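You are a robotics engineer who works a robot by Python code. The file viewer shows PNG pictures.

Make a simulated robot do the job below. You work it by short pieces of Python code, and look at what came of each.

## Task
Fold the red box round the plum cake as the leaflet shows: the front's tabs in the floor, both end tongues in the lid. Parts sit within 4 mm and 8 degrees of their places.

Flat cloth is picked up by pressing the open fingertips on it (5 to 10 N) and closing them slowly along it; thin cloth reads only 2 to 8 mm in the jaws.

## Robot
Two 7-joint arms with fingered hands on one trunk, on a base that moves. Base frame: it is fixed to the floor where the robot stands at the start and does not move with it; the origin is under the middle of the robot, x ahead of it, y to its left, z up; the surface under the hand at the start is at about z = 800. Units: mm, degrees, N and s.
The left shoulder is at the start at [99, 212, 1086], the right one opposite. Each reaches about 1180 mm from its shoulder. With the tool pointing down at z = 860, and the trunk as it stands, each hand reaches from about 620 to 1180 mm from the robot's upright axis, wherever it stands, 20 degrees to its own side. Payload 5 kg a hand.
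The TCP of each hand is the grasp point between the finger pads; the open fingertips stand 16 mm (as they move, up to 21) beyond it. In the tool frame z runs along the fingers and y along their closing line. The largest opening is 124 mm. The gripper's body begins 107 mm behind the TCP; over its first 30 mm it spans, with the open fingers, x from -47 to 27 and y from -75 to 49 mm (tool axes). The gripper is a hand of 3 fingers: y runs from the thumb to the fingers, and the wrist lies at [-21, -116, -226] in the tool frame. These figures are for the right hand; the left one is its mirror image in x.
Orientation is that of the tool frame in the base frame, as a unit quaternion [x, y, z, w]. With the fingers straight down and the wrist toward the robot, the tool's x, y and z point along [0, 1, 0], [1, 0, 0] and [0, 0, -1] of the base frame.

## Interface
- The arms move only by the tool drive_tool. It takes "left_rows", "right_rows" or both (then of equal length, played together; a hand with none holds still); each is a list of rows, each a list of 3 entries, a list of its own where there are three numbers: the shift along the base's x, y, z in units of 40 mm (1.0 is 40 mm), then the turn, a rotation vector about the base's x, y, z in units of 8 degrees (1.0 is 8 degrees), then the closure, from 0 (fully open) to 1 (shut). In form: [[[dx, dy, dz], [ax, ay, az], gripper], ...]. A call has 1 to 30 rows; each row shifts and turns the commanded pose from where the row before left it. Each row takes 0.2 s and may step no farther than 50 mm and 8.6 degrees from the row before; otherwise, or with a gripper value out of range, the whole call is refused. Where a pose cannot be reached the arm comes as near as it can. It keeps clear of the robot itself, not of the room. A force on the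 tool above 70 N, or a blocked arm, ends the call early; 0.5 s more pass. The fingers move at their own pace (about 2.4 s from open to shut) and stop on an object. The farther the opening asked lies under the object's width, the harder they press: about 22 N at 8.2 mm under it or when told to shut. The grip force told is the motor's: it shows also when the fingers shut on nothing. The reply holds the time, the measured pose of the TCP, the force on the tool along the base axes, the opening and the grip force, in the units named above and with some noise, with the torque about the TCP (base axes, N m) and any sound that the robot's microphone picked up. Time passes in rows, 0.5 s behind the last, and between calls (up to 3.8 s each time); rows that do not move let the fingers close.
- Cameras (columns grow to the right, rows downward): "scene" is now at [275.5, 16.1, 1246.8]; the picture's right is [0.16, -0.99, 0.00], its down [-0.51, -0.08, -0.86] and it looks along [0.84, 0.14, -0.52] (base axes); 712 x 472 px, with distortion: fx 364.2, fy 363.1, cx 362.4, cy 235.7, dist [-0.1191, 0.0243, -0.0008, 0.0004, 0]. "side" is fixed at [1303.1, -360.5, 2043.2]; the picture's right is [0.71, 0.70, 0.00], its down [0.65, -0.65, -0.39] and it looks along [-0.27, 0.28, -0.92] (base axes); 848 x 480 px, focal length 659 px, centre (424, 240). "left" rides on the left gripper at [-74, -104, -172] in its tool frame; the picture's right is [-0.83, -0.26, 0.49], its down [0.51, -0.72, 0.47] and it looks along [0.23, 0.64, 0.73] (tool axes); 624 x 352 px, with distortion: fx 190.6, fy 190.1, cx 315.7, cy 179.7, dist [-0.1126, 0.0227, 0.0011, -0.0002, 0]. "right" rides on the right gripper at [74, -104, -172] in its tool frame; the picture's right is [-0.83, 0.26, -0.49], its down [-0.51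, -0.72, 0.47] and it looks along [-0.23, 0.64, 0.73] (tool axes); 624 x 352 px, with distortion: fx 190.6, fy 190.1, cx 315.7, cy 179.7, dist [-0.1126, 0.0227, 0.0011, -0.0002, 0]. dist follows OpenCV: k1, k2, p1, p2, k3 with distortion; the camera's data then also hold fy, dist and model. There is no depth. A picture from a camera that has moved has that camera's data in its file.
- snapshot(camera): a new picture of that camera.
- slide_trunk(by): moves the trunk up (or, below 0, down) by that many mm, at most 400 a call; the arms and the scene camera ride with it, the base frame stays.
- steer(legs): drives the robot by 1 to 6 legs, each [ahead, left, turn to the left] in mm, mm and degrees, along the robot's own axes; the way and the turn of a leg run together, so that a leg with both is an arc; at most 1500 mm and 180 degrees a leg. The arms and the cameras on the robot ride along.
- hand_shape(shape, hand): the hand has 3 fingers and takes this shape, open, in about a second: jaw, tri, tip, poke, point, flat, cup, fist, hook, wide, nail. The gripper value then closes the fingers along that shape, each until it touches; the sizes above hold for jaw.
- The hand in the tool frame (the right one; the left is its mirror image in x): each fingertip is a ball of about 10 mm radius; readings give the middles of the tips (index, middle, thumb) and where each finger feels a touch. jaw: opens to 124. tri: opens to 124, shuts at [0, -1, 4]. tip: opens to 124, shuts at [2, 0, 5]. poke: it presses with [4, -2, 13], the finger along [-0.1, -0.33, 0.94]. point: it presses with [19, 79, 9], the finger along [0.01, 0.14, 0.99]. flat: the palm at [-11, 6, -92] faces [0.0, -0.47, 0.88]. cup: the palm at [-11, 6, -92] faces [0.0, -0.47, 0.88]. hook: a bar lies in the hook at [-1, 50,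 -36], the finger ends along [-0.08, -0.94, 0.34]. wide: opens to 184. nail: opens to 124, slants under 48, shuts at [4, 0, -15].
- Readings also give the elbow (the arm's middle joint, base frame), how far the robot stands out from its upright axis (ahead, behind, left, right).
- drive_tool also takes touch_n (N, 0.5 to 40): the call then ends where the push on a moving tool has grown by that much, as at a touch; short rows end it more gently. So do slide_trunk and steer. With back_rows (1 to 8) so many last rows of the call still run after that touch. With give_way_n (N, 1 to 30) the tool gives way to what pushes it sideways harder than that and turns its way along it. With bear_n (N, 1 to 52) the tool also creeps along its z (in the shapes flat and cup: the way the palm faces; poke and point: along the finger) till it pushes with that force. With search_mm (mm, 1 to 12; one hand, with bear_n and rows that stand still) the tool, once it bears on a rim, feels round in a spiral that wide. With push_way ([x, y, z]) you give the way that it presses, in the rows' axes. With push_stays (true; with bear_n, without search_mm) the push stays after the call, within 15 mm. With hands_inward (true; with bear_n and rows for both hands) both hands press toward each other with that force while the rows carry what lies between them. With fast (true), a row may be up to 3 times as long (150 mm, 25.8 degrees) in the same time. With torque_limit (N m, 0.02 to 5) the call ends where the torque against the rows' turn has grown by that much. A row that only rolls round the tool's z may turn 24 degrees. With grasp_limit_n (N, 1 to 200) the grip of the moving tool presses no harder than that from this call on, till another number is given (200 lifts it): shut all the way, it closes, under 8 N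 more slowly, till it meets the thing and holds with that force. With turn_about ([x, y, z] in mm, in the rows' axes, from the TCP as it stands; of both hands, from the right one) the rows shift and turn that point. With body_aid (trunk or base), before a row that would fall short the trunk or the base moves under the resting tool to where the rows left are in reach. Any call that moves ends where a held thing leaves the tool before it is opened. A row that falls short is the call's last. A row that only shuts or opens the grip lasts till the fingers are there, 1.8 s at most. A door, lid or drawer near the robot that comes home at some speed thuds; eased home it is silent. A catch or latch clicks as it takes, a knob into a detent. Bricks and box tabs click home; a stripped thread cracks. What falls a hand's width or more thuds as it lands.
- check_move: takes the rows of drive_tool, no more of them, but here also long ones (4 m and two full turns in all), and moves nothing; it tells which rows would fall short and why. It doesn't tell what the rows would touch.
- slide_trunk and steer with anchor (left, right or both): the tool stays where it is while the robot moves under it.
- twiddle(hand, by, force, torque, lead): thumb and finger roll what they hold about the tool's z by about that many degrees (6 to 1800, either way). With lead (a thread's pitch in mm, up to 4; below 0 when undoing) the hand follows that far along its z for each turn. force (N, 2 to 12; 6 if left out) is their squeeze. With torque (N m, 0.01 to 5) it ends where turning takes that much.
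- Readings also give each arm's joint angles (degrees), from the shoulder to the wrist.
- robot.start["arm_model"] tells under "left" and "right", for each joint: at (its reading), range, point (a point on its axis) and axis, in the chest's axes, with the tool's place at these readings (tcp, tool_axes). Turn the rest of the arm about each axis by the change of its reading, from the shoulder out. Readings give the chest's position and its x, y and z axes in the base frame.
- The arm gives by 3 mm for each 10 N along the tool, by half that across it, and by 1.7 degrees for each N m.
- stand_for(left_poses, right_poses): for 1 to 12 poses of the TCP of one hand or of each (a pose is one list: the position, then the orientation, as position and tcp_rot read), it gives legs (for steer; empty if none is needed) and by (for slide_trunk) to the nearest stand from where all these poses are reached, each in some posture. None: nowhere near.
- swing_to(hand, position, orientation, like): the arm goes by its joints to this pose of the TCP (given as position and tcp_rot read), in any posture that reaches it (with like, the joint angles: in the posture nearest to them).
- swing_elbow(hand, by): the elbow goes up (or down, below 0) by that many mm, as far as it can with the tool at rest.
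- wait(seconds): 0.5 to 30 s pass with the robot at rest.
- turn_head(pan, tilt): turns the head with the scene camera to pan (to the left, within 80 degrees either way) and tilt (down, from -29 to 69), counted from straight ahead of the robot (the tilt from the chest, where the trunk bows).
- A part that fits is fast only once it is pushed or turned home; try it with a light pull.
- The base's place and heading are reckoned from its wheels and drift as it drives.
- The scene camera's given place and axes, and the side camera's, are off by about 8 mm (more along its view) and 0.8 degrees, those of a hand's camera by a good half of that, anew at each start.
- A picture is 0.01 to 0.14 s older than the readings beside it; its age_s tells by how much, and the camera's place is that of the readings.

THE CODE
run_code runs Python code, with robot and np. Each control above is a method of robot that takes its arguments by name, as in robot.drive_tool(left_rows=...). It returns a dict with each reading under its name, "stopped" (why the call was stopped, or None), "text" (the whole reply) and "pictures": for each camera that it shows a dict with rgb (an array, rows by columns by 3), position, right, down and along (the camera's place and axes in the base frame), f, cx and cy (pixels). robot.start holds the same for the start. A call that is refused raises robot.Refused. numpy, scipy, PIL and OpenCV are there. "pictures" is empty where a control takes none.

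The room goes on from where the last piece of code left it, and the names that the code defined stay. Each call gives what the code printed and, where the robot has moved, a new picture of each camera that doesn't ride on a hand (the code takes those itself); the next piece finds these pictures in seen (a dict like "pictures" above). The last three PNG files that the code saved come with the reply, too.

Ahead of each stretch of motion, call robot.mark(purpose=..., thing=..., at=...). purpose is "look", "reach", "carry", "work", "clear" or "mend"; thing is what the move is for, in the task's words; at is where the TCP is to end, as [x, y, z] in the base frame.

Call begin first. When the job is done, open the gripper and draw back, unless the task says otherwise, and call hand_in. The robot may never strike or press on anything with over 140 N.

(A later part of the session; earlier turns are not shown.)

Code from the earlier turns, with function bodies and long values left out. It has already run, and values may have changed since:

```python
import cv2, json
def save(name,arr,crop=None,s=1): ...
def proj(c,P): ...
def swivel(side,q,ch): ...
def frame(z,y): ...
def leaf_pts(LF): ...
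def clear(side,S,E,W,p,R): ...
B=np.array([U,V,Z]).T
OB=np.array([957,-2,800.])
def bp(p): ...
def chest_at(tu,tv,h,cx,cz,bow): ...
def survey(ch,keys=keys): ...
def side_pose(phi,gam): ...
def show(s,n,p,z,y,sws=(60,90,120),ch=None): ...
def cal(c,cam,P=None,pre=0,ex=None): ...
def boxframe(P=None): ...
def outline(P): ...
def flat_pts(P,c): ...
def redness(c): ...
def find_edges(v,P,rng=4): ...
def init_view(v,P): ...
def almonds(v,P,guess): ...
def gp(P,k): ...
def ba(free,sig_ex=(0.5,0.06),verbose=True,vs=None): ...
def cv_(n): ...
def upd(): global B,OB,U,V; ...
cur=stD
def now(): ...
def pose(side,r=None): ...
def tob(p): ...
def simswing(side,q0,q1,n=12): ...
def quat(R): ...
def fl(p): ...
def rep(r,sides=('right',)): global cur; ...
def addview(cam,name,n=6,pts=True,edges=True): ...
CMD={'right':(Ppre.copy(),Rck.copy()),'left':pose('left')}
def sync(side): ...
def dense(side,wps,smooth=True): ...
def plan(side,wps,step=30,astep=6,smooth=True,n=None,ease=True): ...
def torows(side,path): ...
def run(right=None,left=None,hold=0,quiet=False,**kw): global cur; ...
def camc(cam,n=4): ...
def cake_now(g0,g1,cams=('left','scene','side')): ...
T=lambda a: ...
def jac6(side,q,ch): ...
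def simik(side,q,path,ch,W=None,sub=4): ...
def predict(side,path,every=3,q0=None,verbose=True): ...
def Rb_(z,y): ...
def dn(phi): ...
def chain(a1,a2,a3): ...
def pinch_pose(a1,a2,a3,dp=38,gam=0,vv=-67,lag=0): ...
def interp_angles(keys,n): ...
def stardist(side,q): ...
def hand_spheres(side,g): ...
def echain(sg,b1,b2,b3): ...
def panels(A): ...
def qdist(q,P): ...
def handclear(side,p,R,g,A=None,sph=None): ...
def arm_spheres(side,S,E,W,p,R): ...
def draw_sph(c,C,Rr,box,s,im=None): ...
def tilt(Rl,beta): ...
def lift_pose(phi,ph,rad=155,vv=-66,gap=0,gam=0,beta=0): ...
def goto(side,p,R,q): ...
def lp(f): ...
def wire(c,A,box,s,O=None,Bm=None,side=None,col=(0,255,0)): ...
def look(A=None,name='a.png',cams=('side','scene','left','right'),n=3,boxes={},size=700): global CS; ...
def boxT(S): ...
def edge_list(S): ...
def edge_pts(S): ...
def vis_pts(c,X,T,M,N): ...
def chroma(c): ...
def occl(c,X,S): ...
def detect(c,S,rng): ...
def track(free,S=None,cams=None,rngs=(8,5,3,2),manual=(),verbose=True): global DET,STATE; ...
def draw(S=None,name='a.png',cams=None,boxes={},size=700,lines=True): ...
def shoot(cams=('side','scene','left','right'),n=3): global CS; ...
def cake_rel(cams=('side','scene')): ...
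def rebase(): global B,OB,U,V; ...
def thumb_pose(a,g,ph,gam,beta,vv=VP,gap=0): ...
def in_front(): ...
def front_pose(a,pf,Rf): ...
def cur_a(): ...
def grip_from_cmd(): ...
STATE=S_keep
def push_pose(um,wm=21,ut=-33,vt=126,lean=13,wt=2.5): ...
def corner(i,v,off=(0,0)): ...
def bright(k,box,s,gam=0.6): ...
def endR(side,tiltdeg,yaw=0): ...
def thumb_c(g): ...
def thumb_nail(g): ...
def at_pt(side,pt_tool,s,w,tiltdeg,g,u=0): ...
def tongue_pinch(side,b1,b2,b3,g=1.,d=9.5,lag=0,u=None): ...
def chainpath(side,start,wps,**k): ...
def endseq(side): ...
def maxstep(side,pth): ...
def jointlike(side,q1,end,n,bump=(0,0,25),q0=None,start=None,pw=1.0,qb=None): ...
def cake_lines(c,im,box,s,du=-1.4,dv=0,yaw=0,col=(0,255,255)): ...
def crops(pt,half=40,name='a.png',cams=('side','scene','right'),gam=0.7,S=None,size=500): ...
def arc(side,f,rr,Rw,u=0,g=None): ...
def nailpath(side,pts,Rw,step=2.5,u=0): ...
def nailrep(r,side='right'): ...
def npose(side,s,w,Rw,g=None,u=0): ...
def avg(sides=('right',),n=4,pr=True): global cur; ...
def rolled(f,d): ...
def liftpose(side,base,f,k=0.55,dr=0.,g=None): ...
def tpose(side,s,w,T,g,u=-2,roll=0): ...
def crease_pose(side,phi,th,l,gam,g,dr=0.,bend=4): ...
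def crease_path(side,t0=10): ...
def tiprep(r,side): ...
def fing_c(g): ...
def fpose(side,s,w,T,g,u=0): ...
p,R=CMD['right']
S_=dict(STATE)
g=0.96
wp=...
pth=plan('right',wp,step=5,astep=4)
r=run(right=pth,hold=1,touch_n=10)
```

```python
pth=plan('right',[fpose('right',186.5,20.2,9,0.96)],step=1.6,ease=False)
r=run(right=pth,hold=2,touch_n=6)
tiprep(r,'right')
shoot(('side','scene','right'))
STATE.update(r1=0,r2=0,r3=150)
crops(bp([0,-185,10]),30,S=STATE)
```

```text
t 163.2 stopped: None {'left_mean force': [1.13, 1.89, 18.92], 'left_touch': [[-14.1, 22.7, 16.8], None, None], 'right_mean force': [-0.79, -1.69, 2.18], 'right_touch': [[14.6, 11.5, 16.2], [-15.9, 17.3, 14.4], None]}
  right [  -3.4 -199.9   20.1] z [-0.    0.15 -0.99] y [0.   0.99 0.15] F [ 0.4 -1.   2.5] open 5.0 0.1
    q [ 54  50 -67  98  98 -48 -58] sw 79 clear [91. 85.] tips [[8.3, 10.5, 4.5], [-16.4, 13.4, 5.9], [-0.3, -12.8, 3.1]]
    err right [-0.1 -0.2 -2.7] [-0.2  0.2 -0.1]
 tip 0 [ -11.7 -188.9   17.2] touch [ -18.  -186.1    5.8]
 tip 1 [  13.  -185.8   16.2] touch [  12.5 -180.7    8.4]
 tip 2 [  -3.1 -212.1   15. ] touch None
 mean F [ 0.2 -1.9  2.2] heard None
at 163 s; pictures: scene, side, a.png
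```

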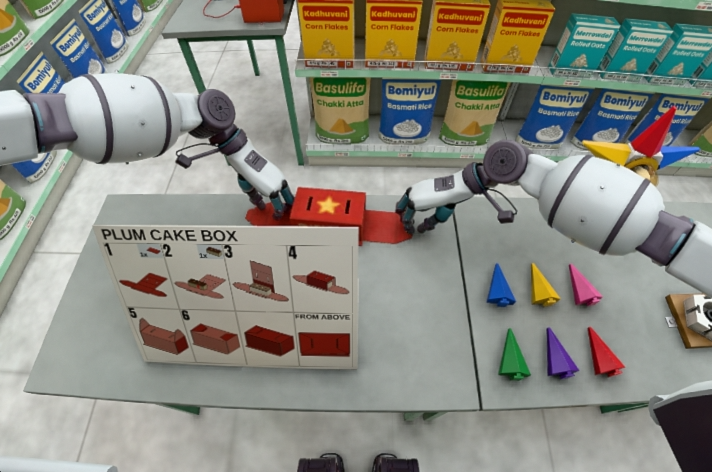

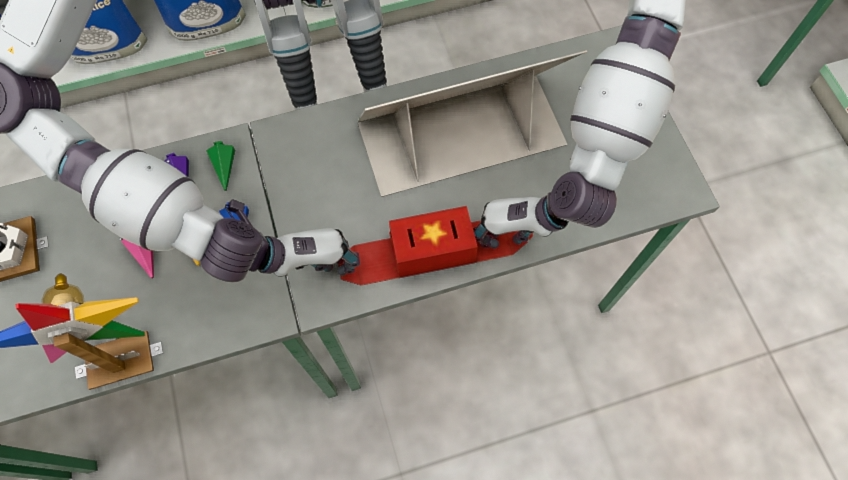

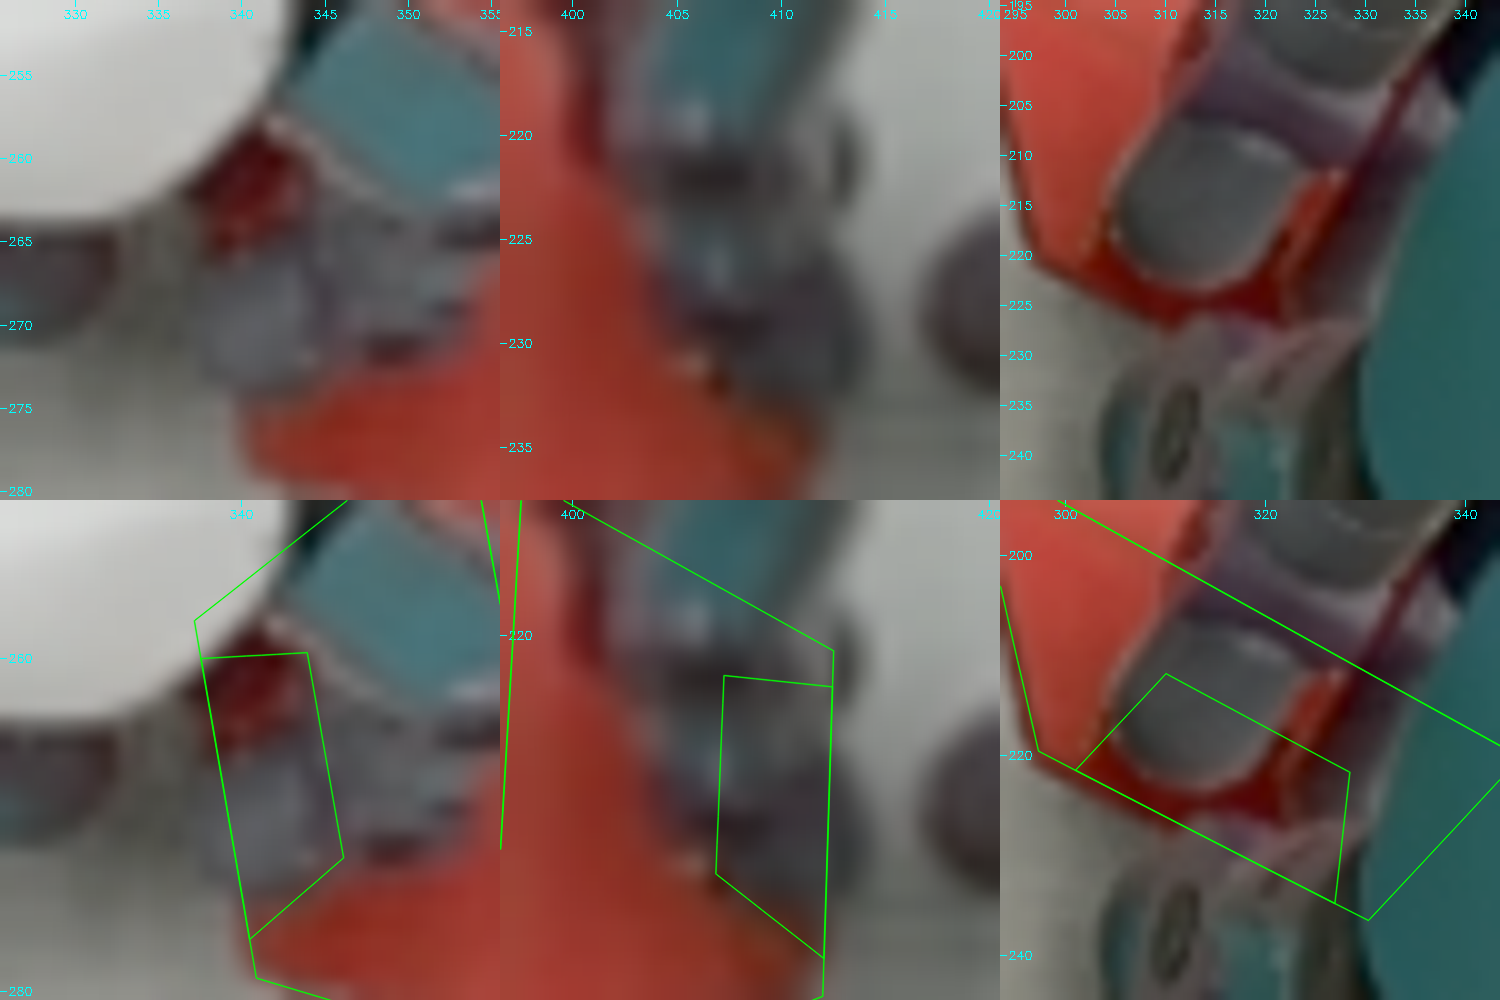

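```python
pth=plan('right',[fpose('right',197,23,14,0.96),fpose('right',206,28,26,0.96)],step=6,astep=5)
robot.mark(purpose='reach',thing='red box: outer side of the right flap',at=fl(pth[-1][0]))
r=run(right=pth)
tiprep(r,'right')
shoot()
STATE.update(r1=8,r2=0,r3=92)
track(['du','dv','yaw','r1','r2'],rngs=(6,4,3,2))
crops(bp([0,-185,20]),35,S=STATE)
```

```text
t 165.0 stopped: None {'left_touch': [[-13.2, 24.2, 16.7], None, None]}
  right [  -2.5 -219.6   25.2] z [ 0.    0.44 -0.9 ] y [0.   0.9  0.44] F [ 0.5 -0.4 -0.2] open 5.5 0.1
    q [ 42  51 -55  92 121 -49 -84] sw 76 clear [45. 89.] tips [[7.3, 13.5, 4.7], [-16.6, 12.1, 3.3], [-0.3, -12.8, 3.1]]
    err right [ 0.8 -0.2 -1.4] [-0.1 -0.1 -0.3]
 tip 0 [  -9.7 -205.3   26.8] touch None
 tip 1 [  14.2 -207.3   27.5] touch None
 tip 2 [  -2.3 -229.7   16.8] touch None
{'side': 156, 'scene': 162, 'left': 130, 'right': 118} med 0.49 du 0.1±0.1, dv 0.6±0.1, yaw 0.1±0.0, r1 6.3±0.3, r2 -0.3±1.6
at 165 s; pictures: scene, side, a.png
```

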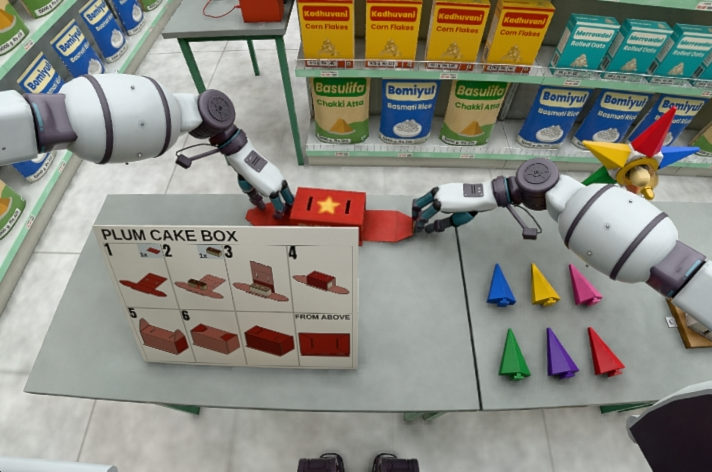

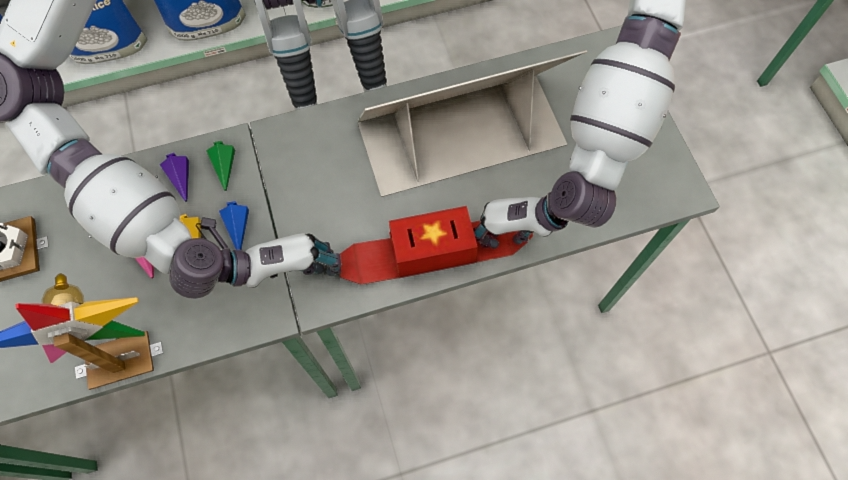

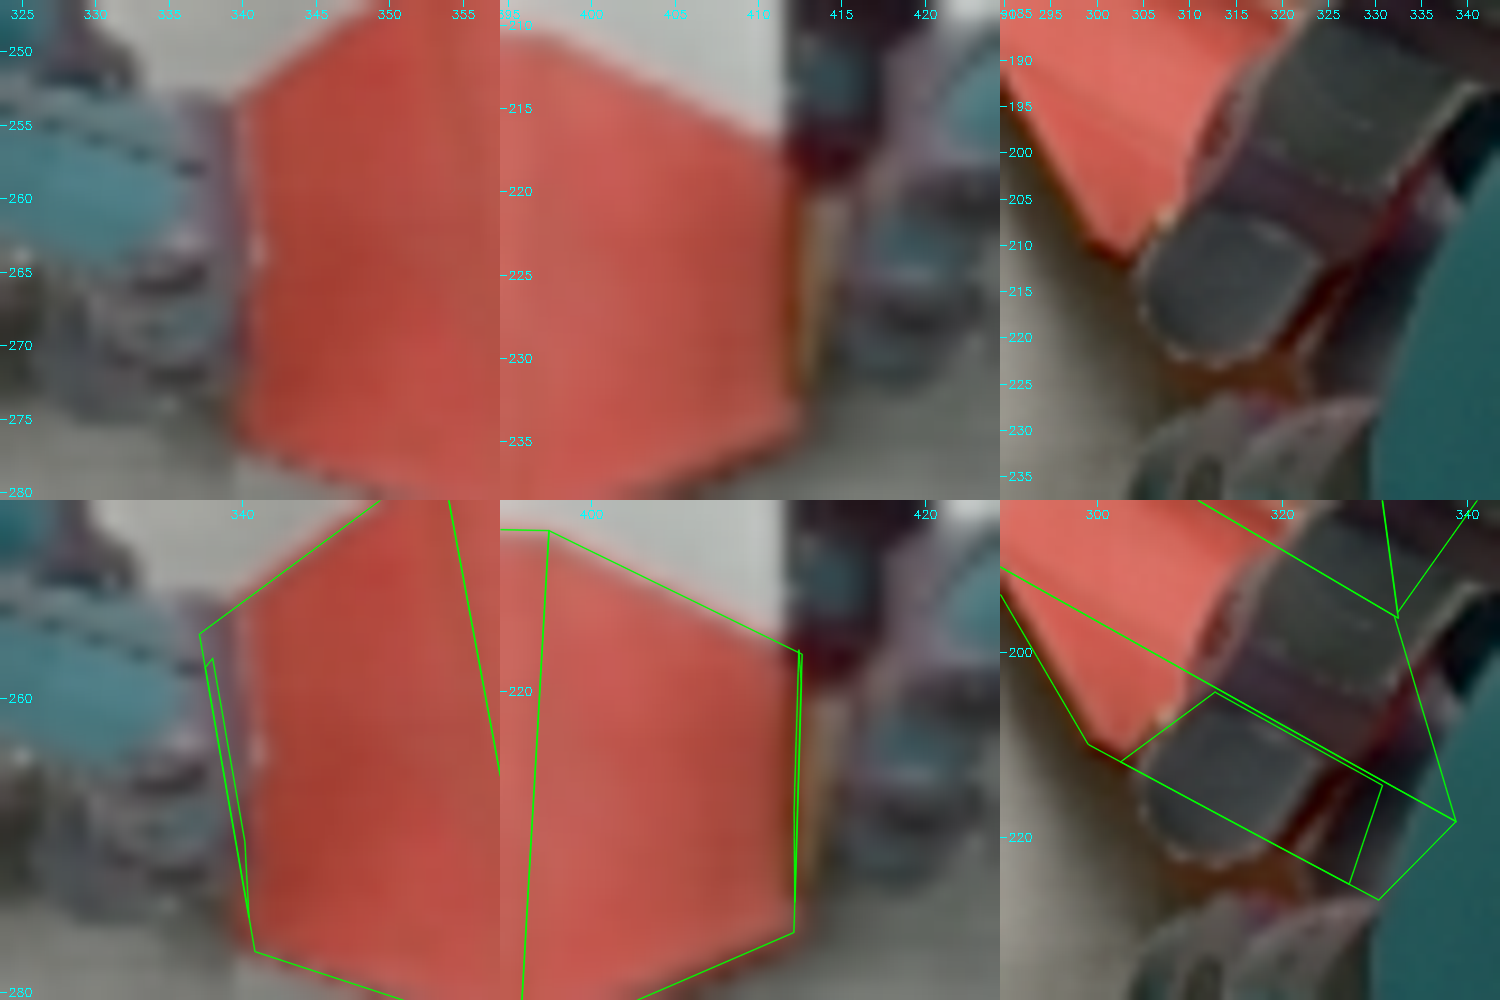

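```python
STATE['r3']=81;rebase();sync('right')
wp=[fpose('right',207,38,32,0.88),fpose('right',200,47,38,0.77),tpose('right',220,16,38,0.75),tpose('right',206,15.3,38,0.75)]
pth=plan('right',wp,step=7,astep=4)
print(len(pth),predict('right',pth,verbose=False)[1])
for a_ in pth: print(handclear('right',*a_,STATE),round(a_[2],2))
```

```text
10 [40.17724357 69.37770173 30.52919028]
{'rtongue': 4, 'table': 8, 'rflap': 13, 'rwall': 46} 0.93
{'rtongue': 6, 'table': 10, 'rflap': 17, 'rwall': 48} 0.9
{'rtongue': 7, 'table': 10, 'rflap': 20, 'rwall': 48} 0.85
{'table': 8, 'rtongue': 9, 'rflap': 24, 'rwall': 48} 0.78
{'table': 8, 'rtongue': 8, 'rflap': 23, 'rwall': 44} 0.76
{'table': 7, 'rtongue': 9, 'rflap': 24, 'rwall': 39} 0.76
{'table': 7, 'rtongue': 12, 'rflap': 18, 'rwall': 34} 0.75
{'table': 7, 'rtongue': 12, 'rflap': 13, 'rwall': 31} 0.75
{'table': 6, 'rtongue': 8, 'rflap': 8, 'rwall': 29} 0.75
{'rtongue': 4, 'rflap': 4, 'table': 6, 'rwall': 28} 0.75
at 165 s; pictures: none, as the robot has not moved
```

```python
robot.mark(purpose='reach',thing='red box: end of the right flap',at=fl(tpose('right',200,15,38,0.75)[0]))
r=run(right=pth,quiet=True);tiprep(r,'right')
pth=plan('right',[tpose('right',198,15.3,38,0.75)],step=1.3,ease=False)
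r=run(right=pth,hold=2,touch_n=2.5);tiprep(r,'right')
```

```text
tip 0 [ -13.  -163.4   46.3] touch None
 tip 1 [  12.3 -164.1   46.6] touch None
 tip 2 [  -4.9 -205.8   15.9] touch None
t 169.4 stopped: stopped in row 7 (right hand): the force on the tool changed by as much as was asked; the commanded pose now lies on the row's line, as far along as the tool got {'left_touch': [[-13.5, 23.2, 16.7], None, None], 'right_touch': [None, None, [-0.1, -18.2, 8.1]]}
  right [  -3.  -182.    35.2] z [-0.01  0.61 -0.79] y [-0.    0.79  0.61] F [ 0.4 -2.8  0.4] open 31.5 0.1
    q [ 38  46 -49  88 131 -53 -94] sw 70 clear [72. 70.] tips [[9.3, 25.6, 4.9], [-16.0, 25.3, 4.0], [-0.3, -27.3, 4.3]]
    err right [0. 0. 0.] [0. 0. 0.]
 tip 0 [ -12.4 -158.9   47. ] touch None
 tip 1 [  12.9 -159.5   47.5] touch None
 tip 2 [  -2.7 -200.9   15. ] touch [  -2.9 -191.4   17.6]
at 169 s; pictures: scene, side
```

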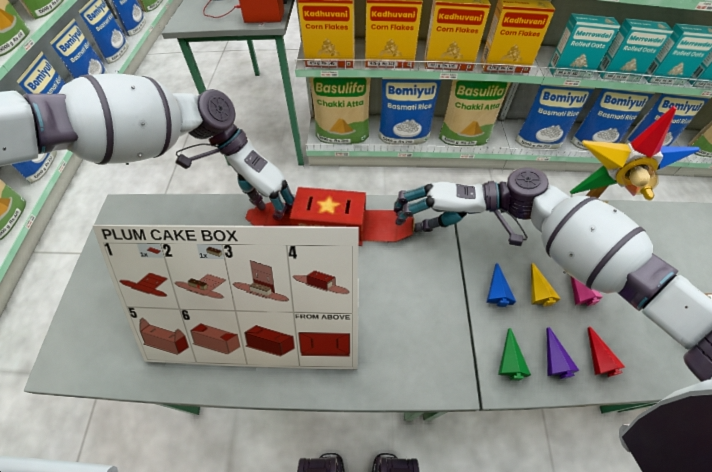

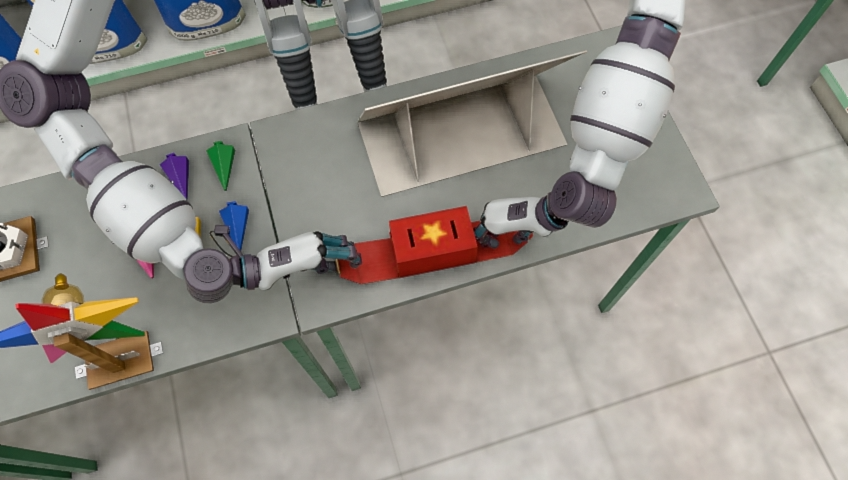

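```python
def karc(f,o): f=np.radians(f);return 80+111.6*np.cos(f)+o[0],1.2+111.6*np.sin(f)+o[1]
wp=[tpose('right',*karc(f,o),38,0.75) for f,o in((7.5,(7.0,1.8)),(14,(7,1.5)),(24,(7,1)),(36,(7,0)),(48,(7,-1)),(60,(7,-2.5)))]
pth=plan('right',wp,step=8)
print(len(pth),predict('right',pth,verbose=False)[1])
robot.mark(purpose='work',thing='red box: raise the right end wall',at=fl(pth[-1][0]))
r=run(right=pth,hold=1);tiprep(r,'right')
shoot()
STATE.update(r1=59,r2=5,r3=85)
track(['du','dv','yaw','r1','r2'],rngs=(6,4,3,2))
draw()
```

```text
16 [59.02747031 72.77548897 32.98067921]
t 173.0 stopped: None {'left_touch': [[-12.6, 23.2, 16.1], None, None], 'right_touch': [None, None, [-0.5, -17.0, 5.8]]}
  right [  -1.3 -123.6  113. ] z [-0.    0.62 -0.78] y [-0.01  0.78  0.62] F [ 0.9 -0.6  0.6] open 32.0 0.1
    q [ 43  46 -51  96 126 -47 -82] sw 68 clear [ 85. 148.] tips [[9.3, 25.6, 4.9], [-16.0, 25.3, 4.0], [-0.3, -27.3, 4.3]]
    err right [ 0.7  1.4 -1.9] [ 0.3 -0.2  0.4]
 tip 0 [ -10.8 -100.5  124.9] touch None
 tip 1 [  14.5 -101.1  125.5] touch None
 tip 2 [  -0.8 -142.3   92.7] touch [  -0.7 -133.3   97.9]
{'side': 137, 'scene': 154, 'left': 139, 'right': 101} med 0.58 du 0.1±0.1, dv 0.1±0.1, yaw 0.0±0.0, r1 59.8±0.3, r2 2.8±1.1
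at 173 s; pictures: scene, side, a.png
```

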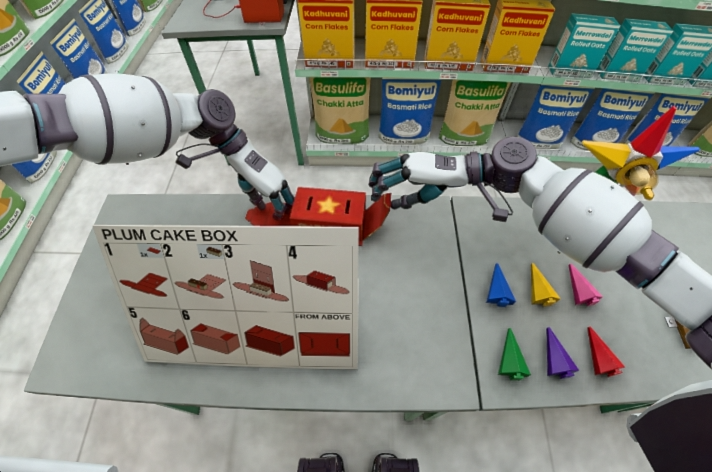

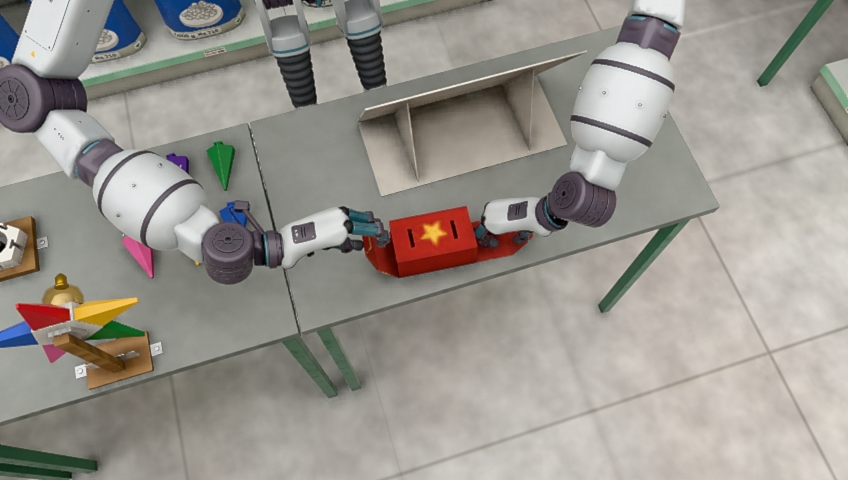

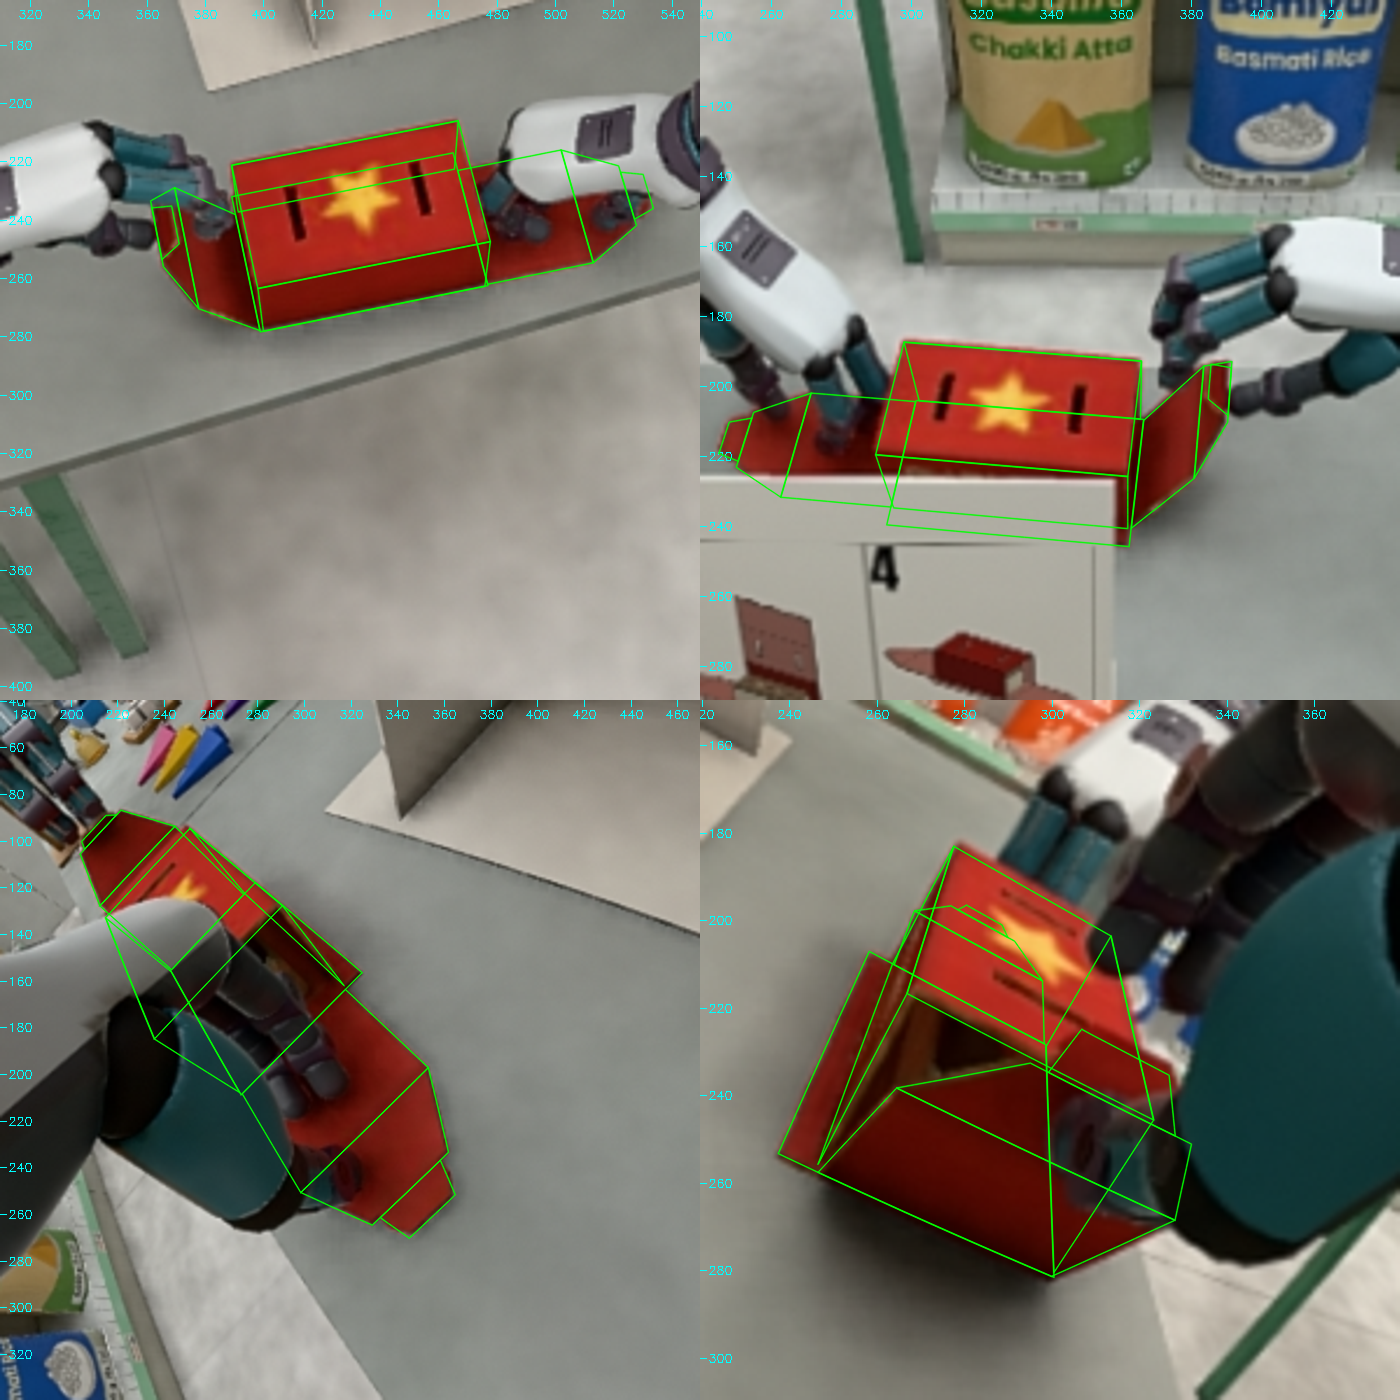

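```python
rebase()
def planeview(cam,w=72.7,ur=(-60,55),vr=(-100,100),ppm=5,gam=0.8):
    us=np.arange(ur[1],ur[0],-1/ppm);vs=np.arange(vr[1],vr[0],-1/ppm);vv,uu=np.meshgrid(vs,us)
    P=OB+np.stack([uu,vv,np.full_like(uu,w)],-1)@B.T
    x=proj(cam,P.reshape(-1,3)).reshape(*uu.shape,2).astype(np.float32)
    im=cv2.remap((255*(cam['rgb']/255.)**gam).astype(np.uint8),x[...,0],x[...,1],cv2.INTER_CUBIC)
    return im,us,vs
def gridded(im,us,vs,step=10):
    im=im.copy()
    for u in range(int(np.ceil(us.min()/step))*step,int(us.max())+1,step):
        i=int(np.argmin(abs(us-u)));cv2.line(im,(0,i),(8,i),(0,255,255),1);cv2.putText(im,str(u),(10,i+4),0,0.35,(0,255,255),1)
        for v in range(int(np.ceil(vs.min()/step))*step,int(vs.max())+1,step):
            j=int(np.argmin(abs(vs-v)));cv2.circle(im,(j,i),1,(0,255,255),-1)
    for v in range(int(np.ceil(vs.min()/step))*step,int(vs.max())+1,step):
        j=int(np.argmin(abs(vs-v)));cv2.putText(im,str(v),(j-10,10),0,0.33,(0,255,255),1)
    return im
ims=[]
for k in('side','scene','left','right'):
    im,us,vs=planeview(CS[k],ppm=4);ims.append(gridded(im,us,vs))
    R_=im[...,0].astype(float)
    for sg in(-1,1):
        m=(abs(vs-sg*42.3)<12);n=(abs(us+4)<12);pr=R_[n][:,m].mean(0);th_=(pr.min()+np.percentile(pr,85))/2;vv=vs[m][pr<th_]
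        m2=(abs(vs-sg*42.3)<2.5);n2=(abs(us+4)<32);p2=R_[n2][:,m2].mean(1);t2=(np.percentile(p2,20)+np.percentile(p2,90))/2;uu=us[n2][p2<t2]
        print(k,sg,'v',vv.min().round(1),vv.max().round(1),'u',uu.min().round(1),uu.max().round(1))
save('a.png',np.vstack([np.hstack(ims[:2]),np.hstack(ims[2:])]))
```

```text
side -1 v -46.5 -40.0 u -24.5 13.0
side 1 v 38.2 44.8 u -24.8 13.2
scene -1 v -45.2 -38.2 u -22.0 14.2
scene 1 v 39.5 46.2 u -21.5 15.2
left -1 v -50.8 -41.5 u -24.8 9.8
left 1 v 51.2 54.2 u -24.8 27.8
right -1 v -42.8 -34.2 u -22.2 27.8
right 1 v 41.5 53.8 u -23.0 27.8
at 173 s; pictures: a.png
```

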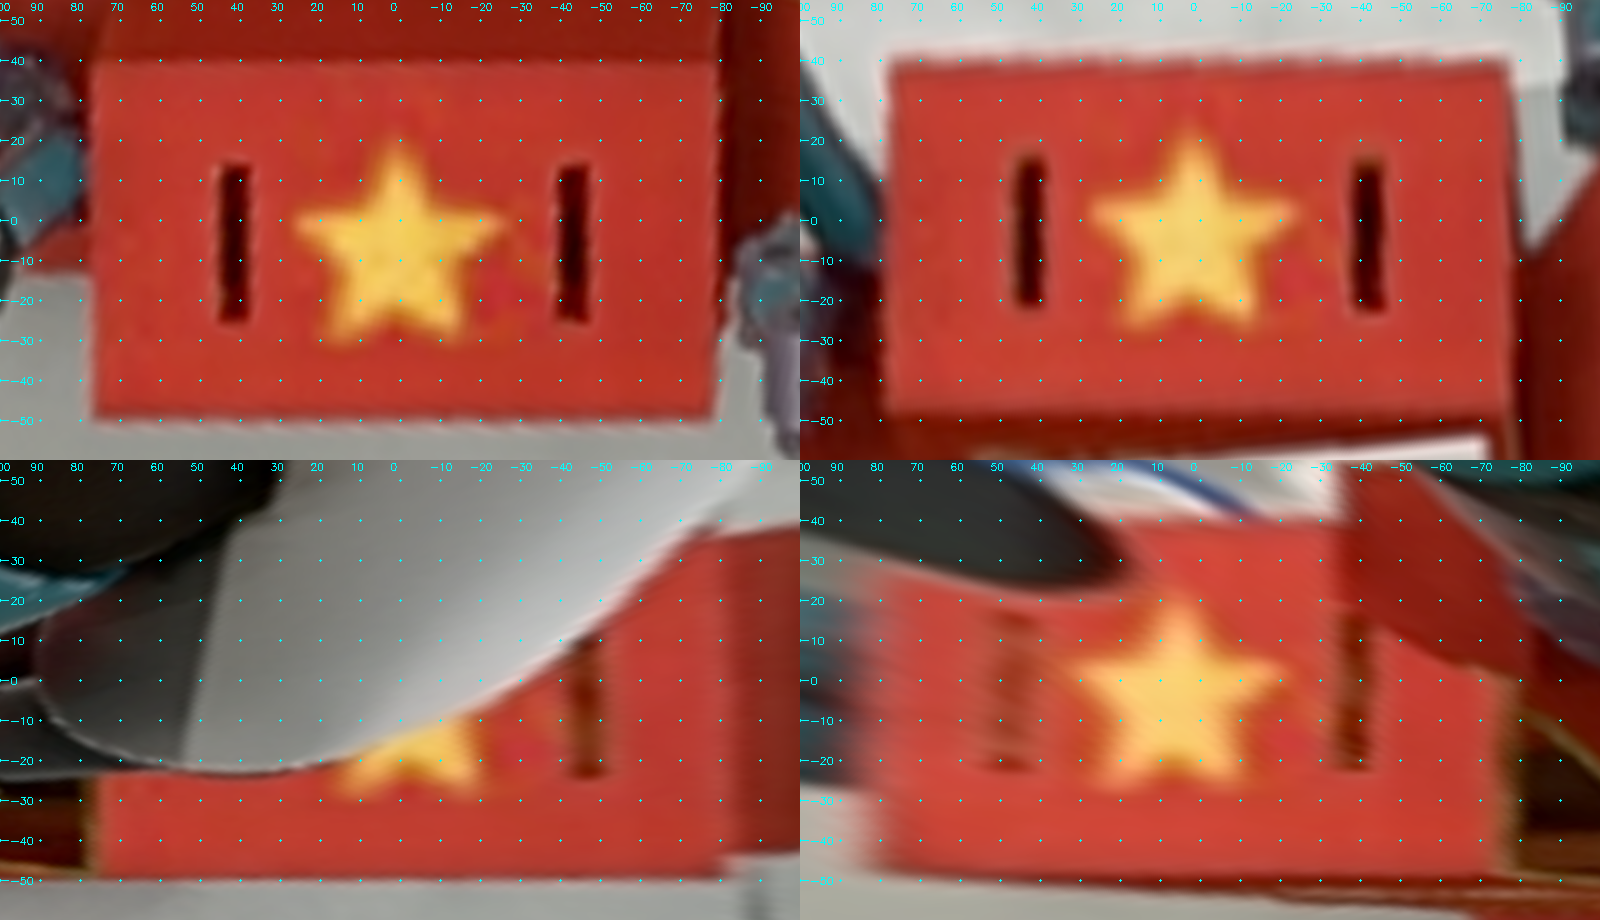

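```python
def nail_off(digit,g):
    return np.array([-4.9+4.8*(g-0.5)/0.5,12.2]) if digit=='t' else np.array([4.8-4.9*(g-0.5)/0.5,12.0])
def onflap(digit,wall,beta,d,T,g,extra=0.):
    # centre (s,w) of a fingertip touching the flap's outer face d from its crease; beta = flap lean from the vertical, inward
    f=np.radians(wall);Hh=np.array([79.7+75.4*np.cos(f),1.2+75.4*np.sin(f)]);b=np.radians(beta);t=np.radians(T)
    e=np.array([-np.sin(b),np.cos(b)]);n=np.array([np.cos(b),np.sin(b)]);y=np.array([-np.cos(t),np.sin(t)]);z=np.array([-np.sin(t),-np.cos(t)])
    no=nail_off(digit,g);N=no[0]*y+no[1]*z;P=Hh+d*e+(1.4+extra)*n
    k=np.clip((-N@n-8.2)/2.,0,1)
    return P+(1-k)*max(9.3,-N@n)*n-k*N
def tflap(side,wall,beta,d,T,g,extra=0,u=-3.3): return tpose(side,*onflap('t',wall,beta,d,T,g,extra),T,g,u=u)
def fflap(side,wall,beta,d,T,g,extra=0,u=0): return fpose(side,*onflap('f',wall,beta,d,T,g,extra),T,g,u=u)
S15=[tflap('right',75,-12,30,38,0.75),tflap('right',90,6,26,38,0.75),tflap('right',90,28,22,37,0.77),tflap('right',90,46,17,35,0.86),tflap('right',90,57,13.5,33,0.97)]
S6=fflap('right',90,58,33,22,0.97);S7=fflap('right',90,60,32,26,0.74);S8=fflap('right',90,63,30,46,0.72)
for x in S15+[S6,S7,S8]:
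    p,R,g=x;print('thumb',tob(p+R@thumb_c(g)).round(1),'fing',tob(p+R@fing_c(g)).round(1),g)
pth=plan('right',S15+[S6,S7,S8],step=6,astep=4)
_=predict('right',pth,every=4)
```

```text
thumb [  -3.3 -115.9  101.2] fing [  0.  -75.2 132.7] 0.75
thumb [ -3.3 -87.6 103.6] fing [ -0.  -46.9 135.1] 0.75
thumb [ -3.3 -76.3 107.4] fing [ -0.  -37.  136.8] 0.77
thumb [ -3.3 -74.3 100.2] fing [ -0.  -43.  121.9] 0.86
thumb [ -3.3 -75.5  95.6] fing [  0.  -54.7 108.8] 0.97
thumb [ -3.3 -80.1  97.3] fing [ -0.  -57.1 106.3] 0.97
thumb [  -3.3 -107.6   80.6] fing [ -0.  -60.1 103.5] 0.74
thumb [  -3.3 -102.5   58.4] fing [  0.  -64.1  97.9] 0.72
0 [  -2. -122.  116.] [ 43  46 -51  97 126 -46 -81] sw 68 [ 87. 150.]  
4 [  -3. -107.  119.] [ 44  45 -52  97 125 -45 -80] sw 67 [101. 154.]  
8 [ -3. -88. 122.] [ 45  44 -53  97 123 -44 -78] sw 66 [112. 156.]  
12 [ -3. -64. 124.] [ 47  42 -55  98 121 -42 -75] sw 66 [120. 161.]  
16 [ -3. -66. 107.] [ 49  42 -59  97 117 -41 -72] sw 68 [121. 158.]  
20 [ -3. -74. 105.] [ 57  44 -66 100 106 -41 -58] sw 73 [122. 171.]  
24 [ -3. -86.  93.] [ 49  44 -60  97 116 -42 -72] sw 70 [114. 149.]  
28 [ -3. -86.  85.] [ 41  41 -51  93 128 -46 -87] sw 64 [121. 106.]  
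30 [ -3. -86.  81.] [ 38  39 -48  90 132 -49 -92] sw 61 [128.  83.]  
rows 31 worst leaf,table,joint [87. 83. 32.]
at 173 s; pictures: none, as the robot has not moved
```

```python
sync('right')
S15=[tflap('right',75,-12,30,38,0.75),tflap('right',90,6,26,38,0.75),tflap('right',90,28,22,38,0.77),tflap('right',90,46,17,37,0.86),tflap('right',90,57,13,35,0.97),tflap('right',90,58,10.5,31,0.97)]
pth=plan('right',S15,step=6,astep=4)
robot.mark(purpose='work',thing='red box: right end wall up, flap over the lid',at=fl(pth[-1][0]))
r=run(right=pth,hold=2);tiprep(r,'right')
shoot()
STATE.update(r1=90,r2=57,r3=81)
track(['du','dv','yaw'],rngs=(5,3,2))
crops(bp([0,-60,85]),45,S=STATE,cams=('side','scene','right','left'),size=420)
```

```text
t 177.7 stopped: None {'left_mean force': [1.33, 1.07, 18.94], 'left_touch': [[-13.9, 22.1, 16.0], None, None], 'right_mean force': [-0.78, -1.81, 3.01], 'right_touch': [[7.5, 12.3, 8.2], None, [-0.6, -12.0, 9.3]]}
  right [ -4.2 -70.7 105.6] z [ 0.    0.52 -0.86] y [0.   0.86 0.52] F [ 0.7 -2.8  3.4] open 25.6 4.9
    q [ 50  43 -60  99 114 -41 -68] sw 69 clear [121. 161.] tips [[8.4, 18.3, 4.0], [-15.9, 21.8, 4.3], [-1.0, -18.8, 1.9]]
    err right [-0.9 -1.8  1.3] [ 0.   0.  -0.3]
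 tip 0 [-12.5 -53.  111.6] touch [-11.6 -55.9 104.9]
 tip 1 [ 11.8 -49.9 113.1] touch None
 tip 2 [ -3.3 -85.9  94.2] touch [ -3.6 -76.2  91.4]
 mean F [ 0.3 -1.9  3. ] heard None
{'side': 71, 'scene': 82, 'left': 124, 'right': 75} med 0.63 du 0.3±0.1, dv -0.1±0.1, yaw 0.2±0.1
at 178 s; pictures: scene, side, a.png
```

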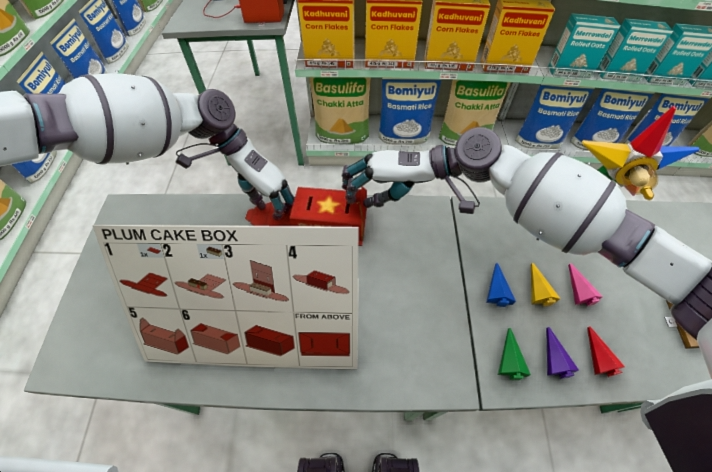

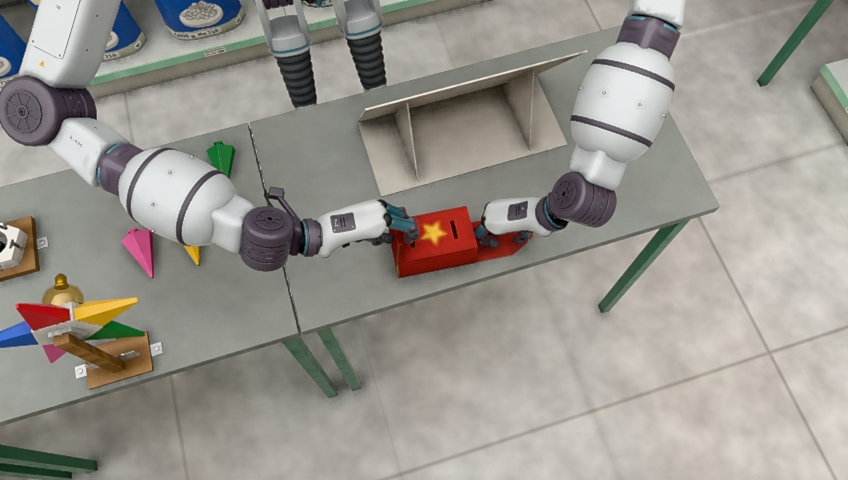

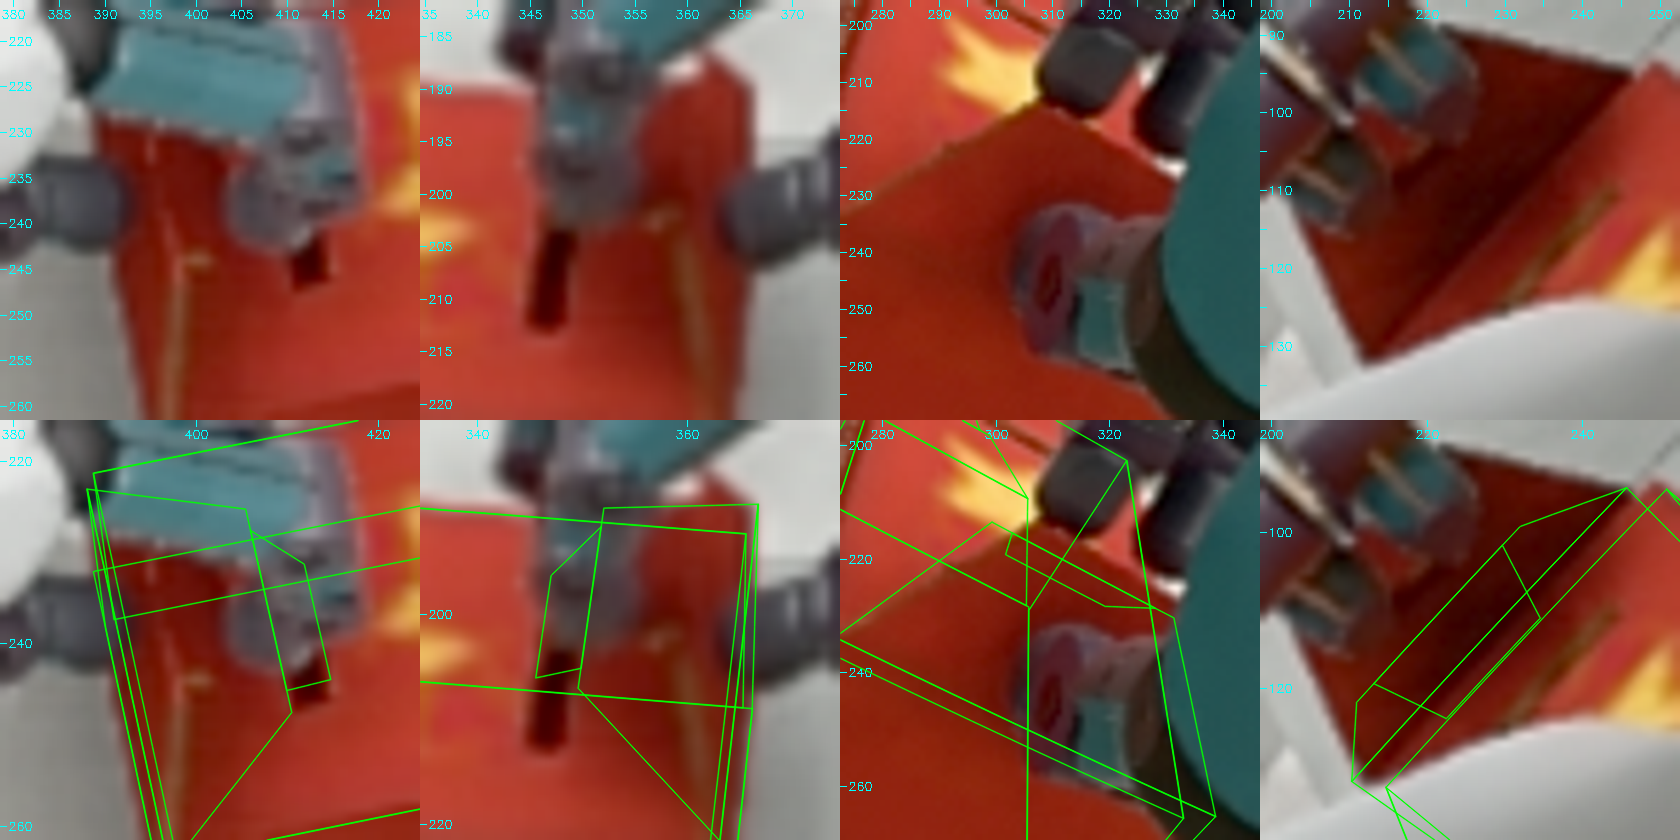

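```python
o=avg(('right',),n=2)
print(cur['right_opening'],cur['right_gripper_force'])
shoot()
ims=[]
for b_,t_ in((18,100),):
    STATE.update(r1=90,r2=b_,r3=t_)
crops(bp([0,-68,95]),40,S=STATE,cams=('side','scene','right','left'),size=420)
```

```text
right tcp [ -4.1 -71.  105.7] +- [0.05 0.   0.  ] F [-0.52 -2.36  2.37] t 178.8 cmd err [-0.8 -2.1  1.4]
 tip 0 [ 8.4 19.4  5.1] box [-12.4 -51.7 111.3] touch n=2 tool rel [-0.  -8.5  2.7] sd [0.3 0.3 0.1] box [-12.4 -57.6 104.6]
 tip 1 [-15.   21.3   3.9] box [ 11.  -50.8 113.3] 
 tip 2 [ -0.7 -18.6   2.5] box [ -3.5 -85.7  93.9] touch n=2 tool rel [0.8 6.7 5.9] sd [0.4 0.1 0.2] box [ -4.2 -76.9  92.3]
23.1 5.4
at 179 s; pictures: scene, side, a.png
```

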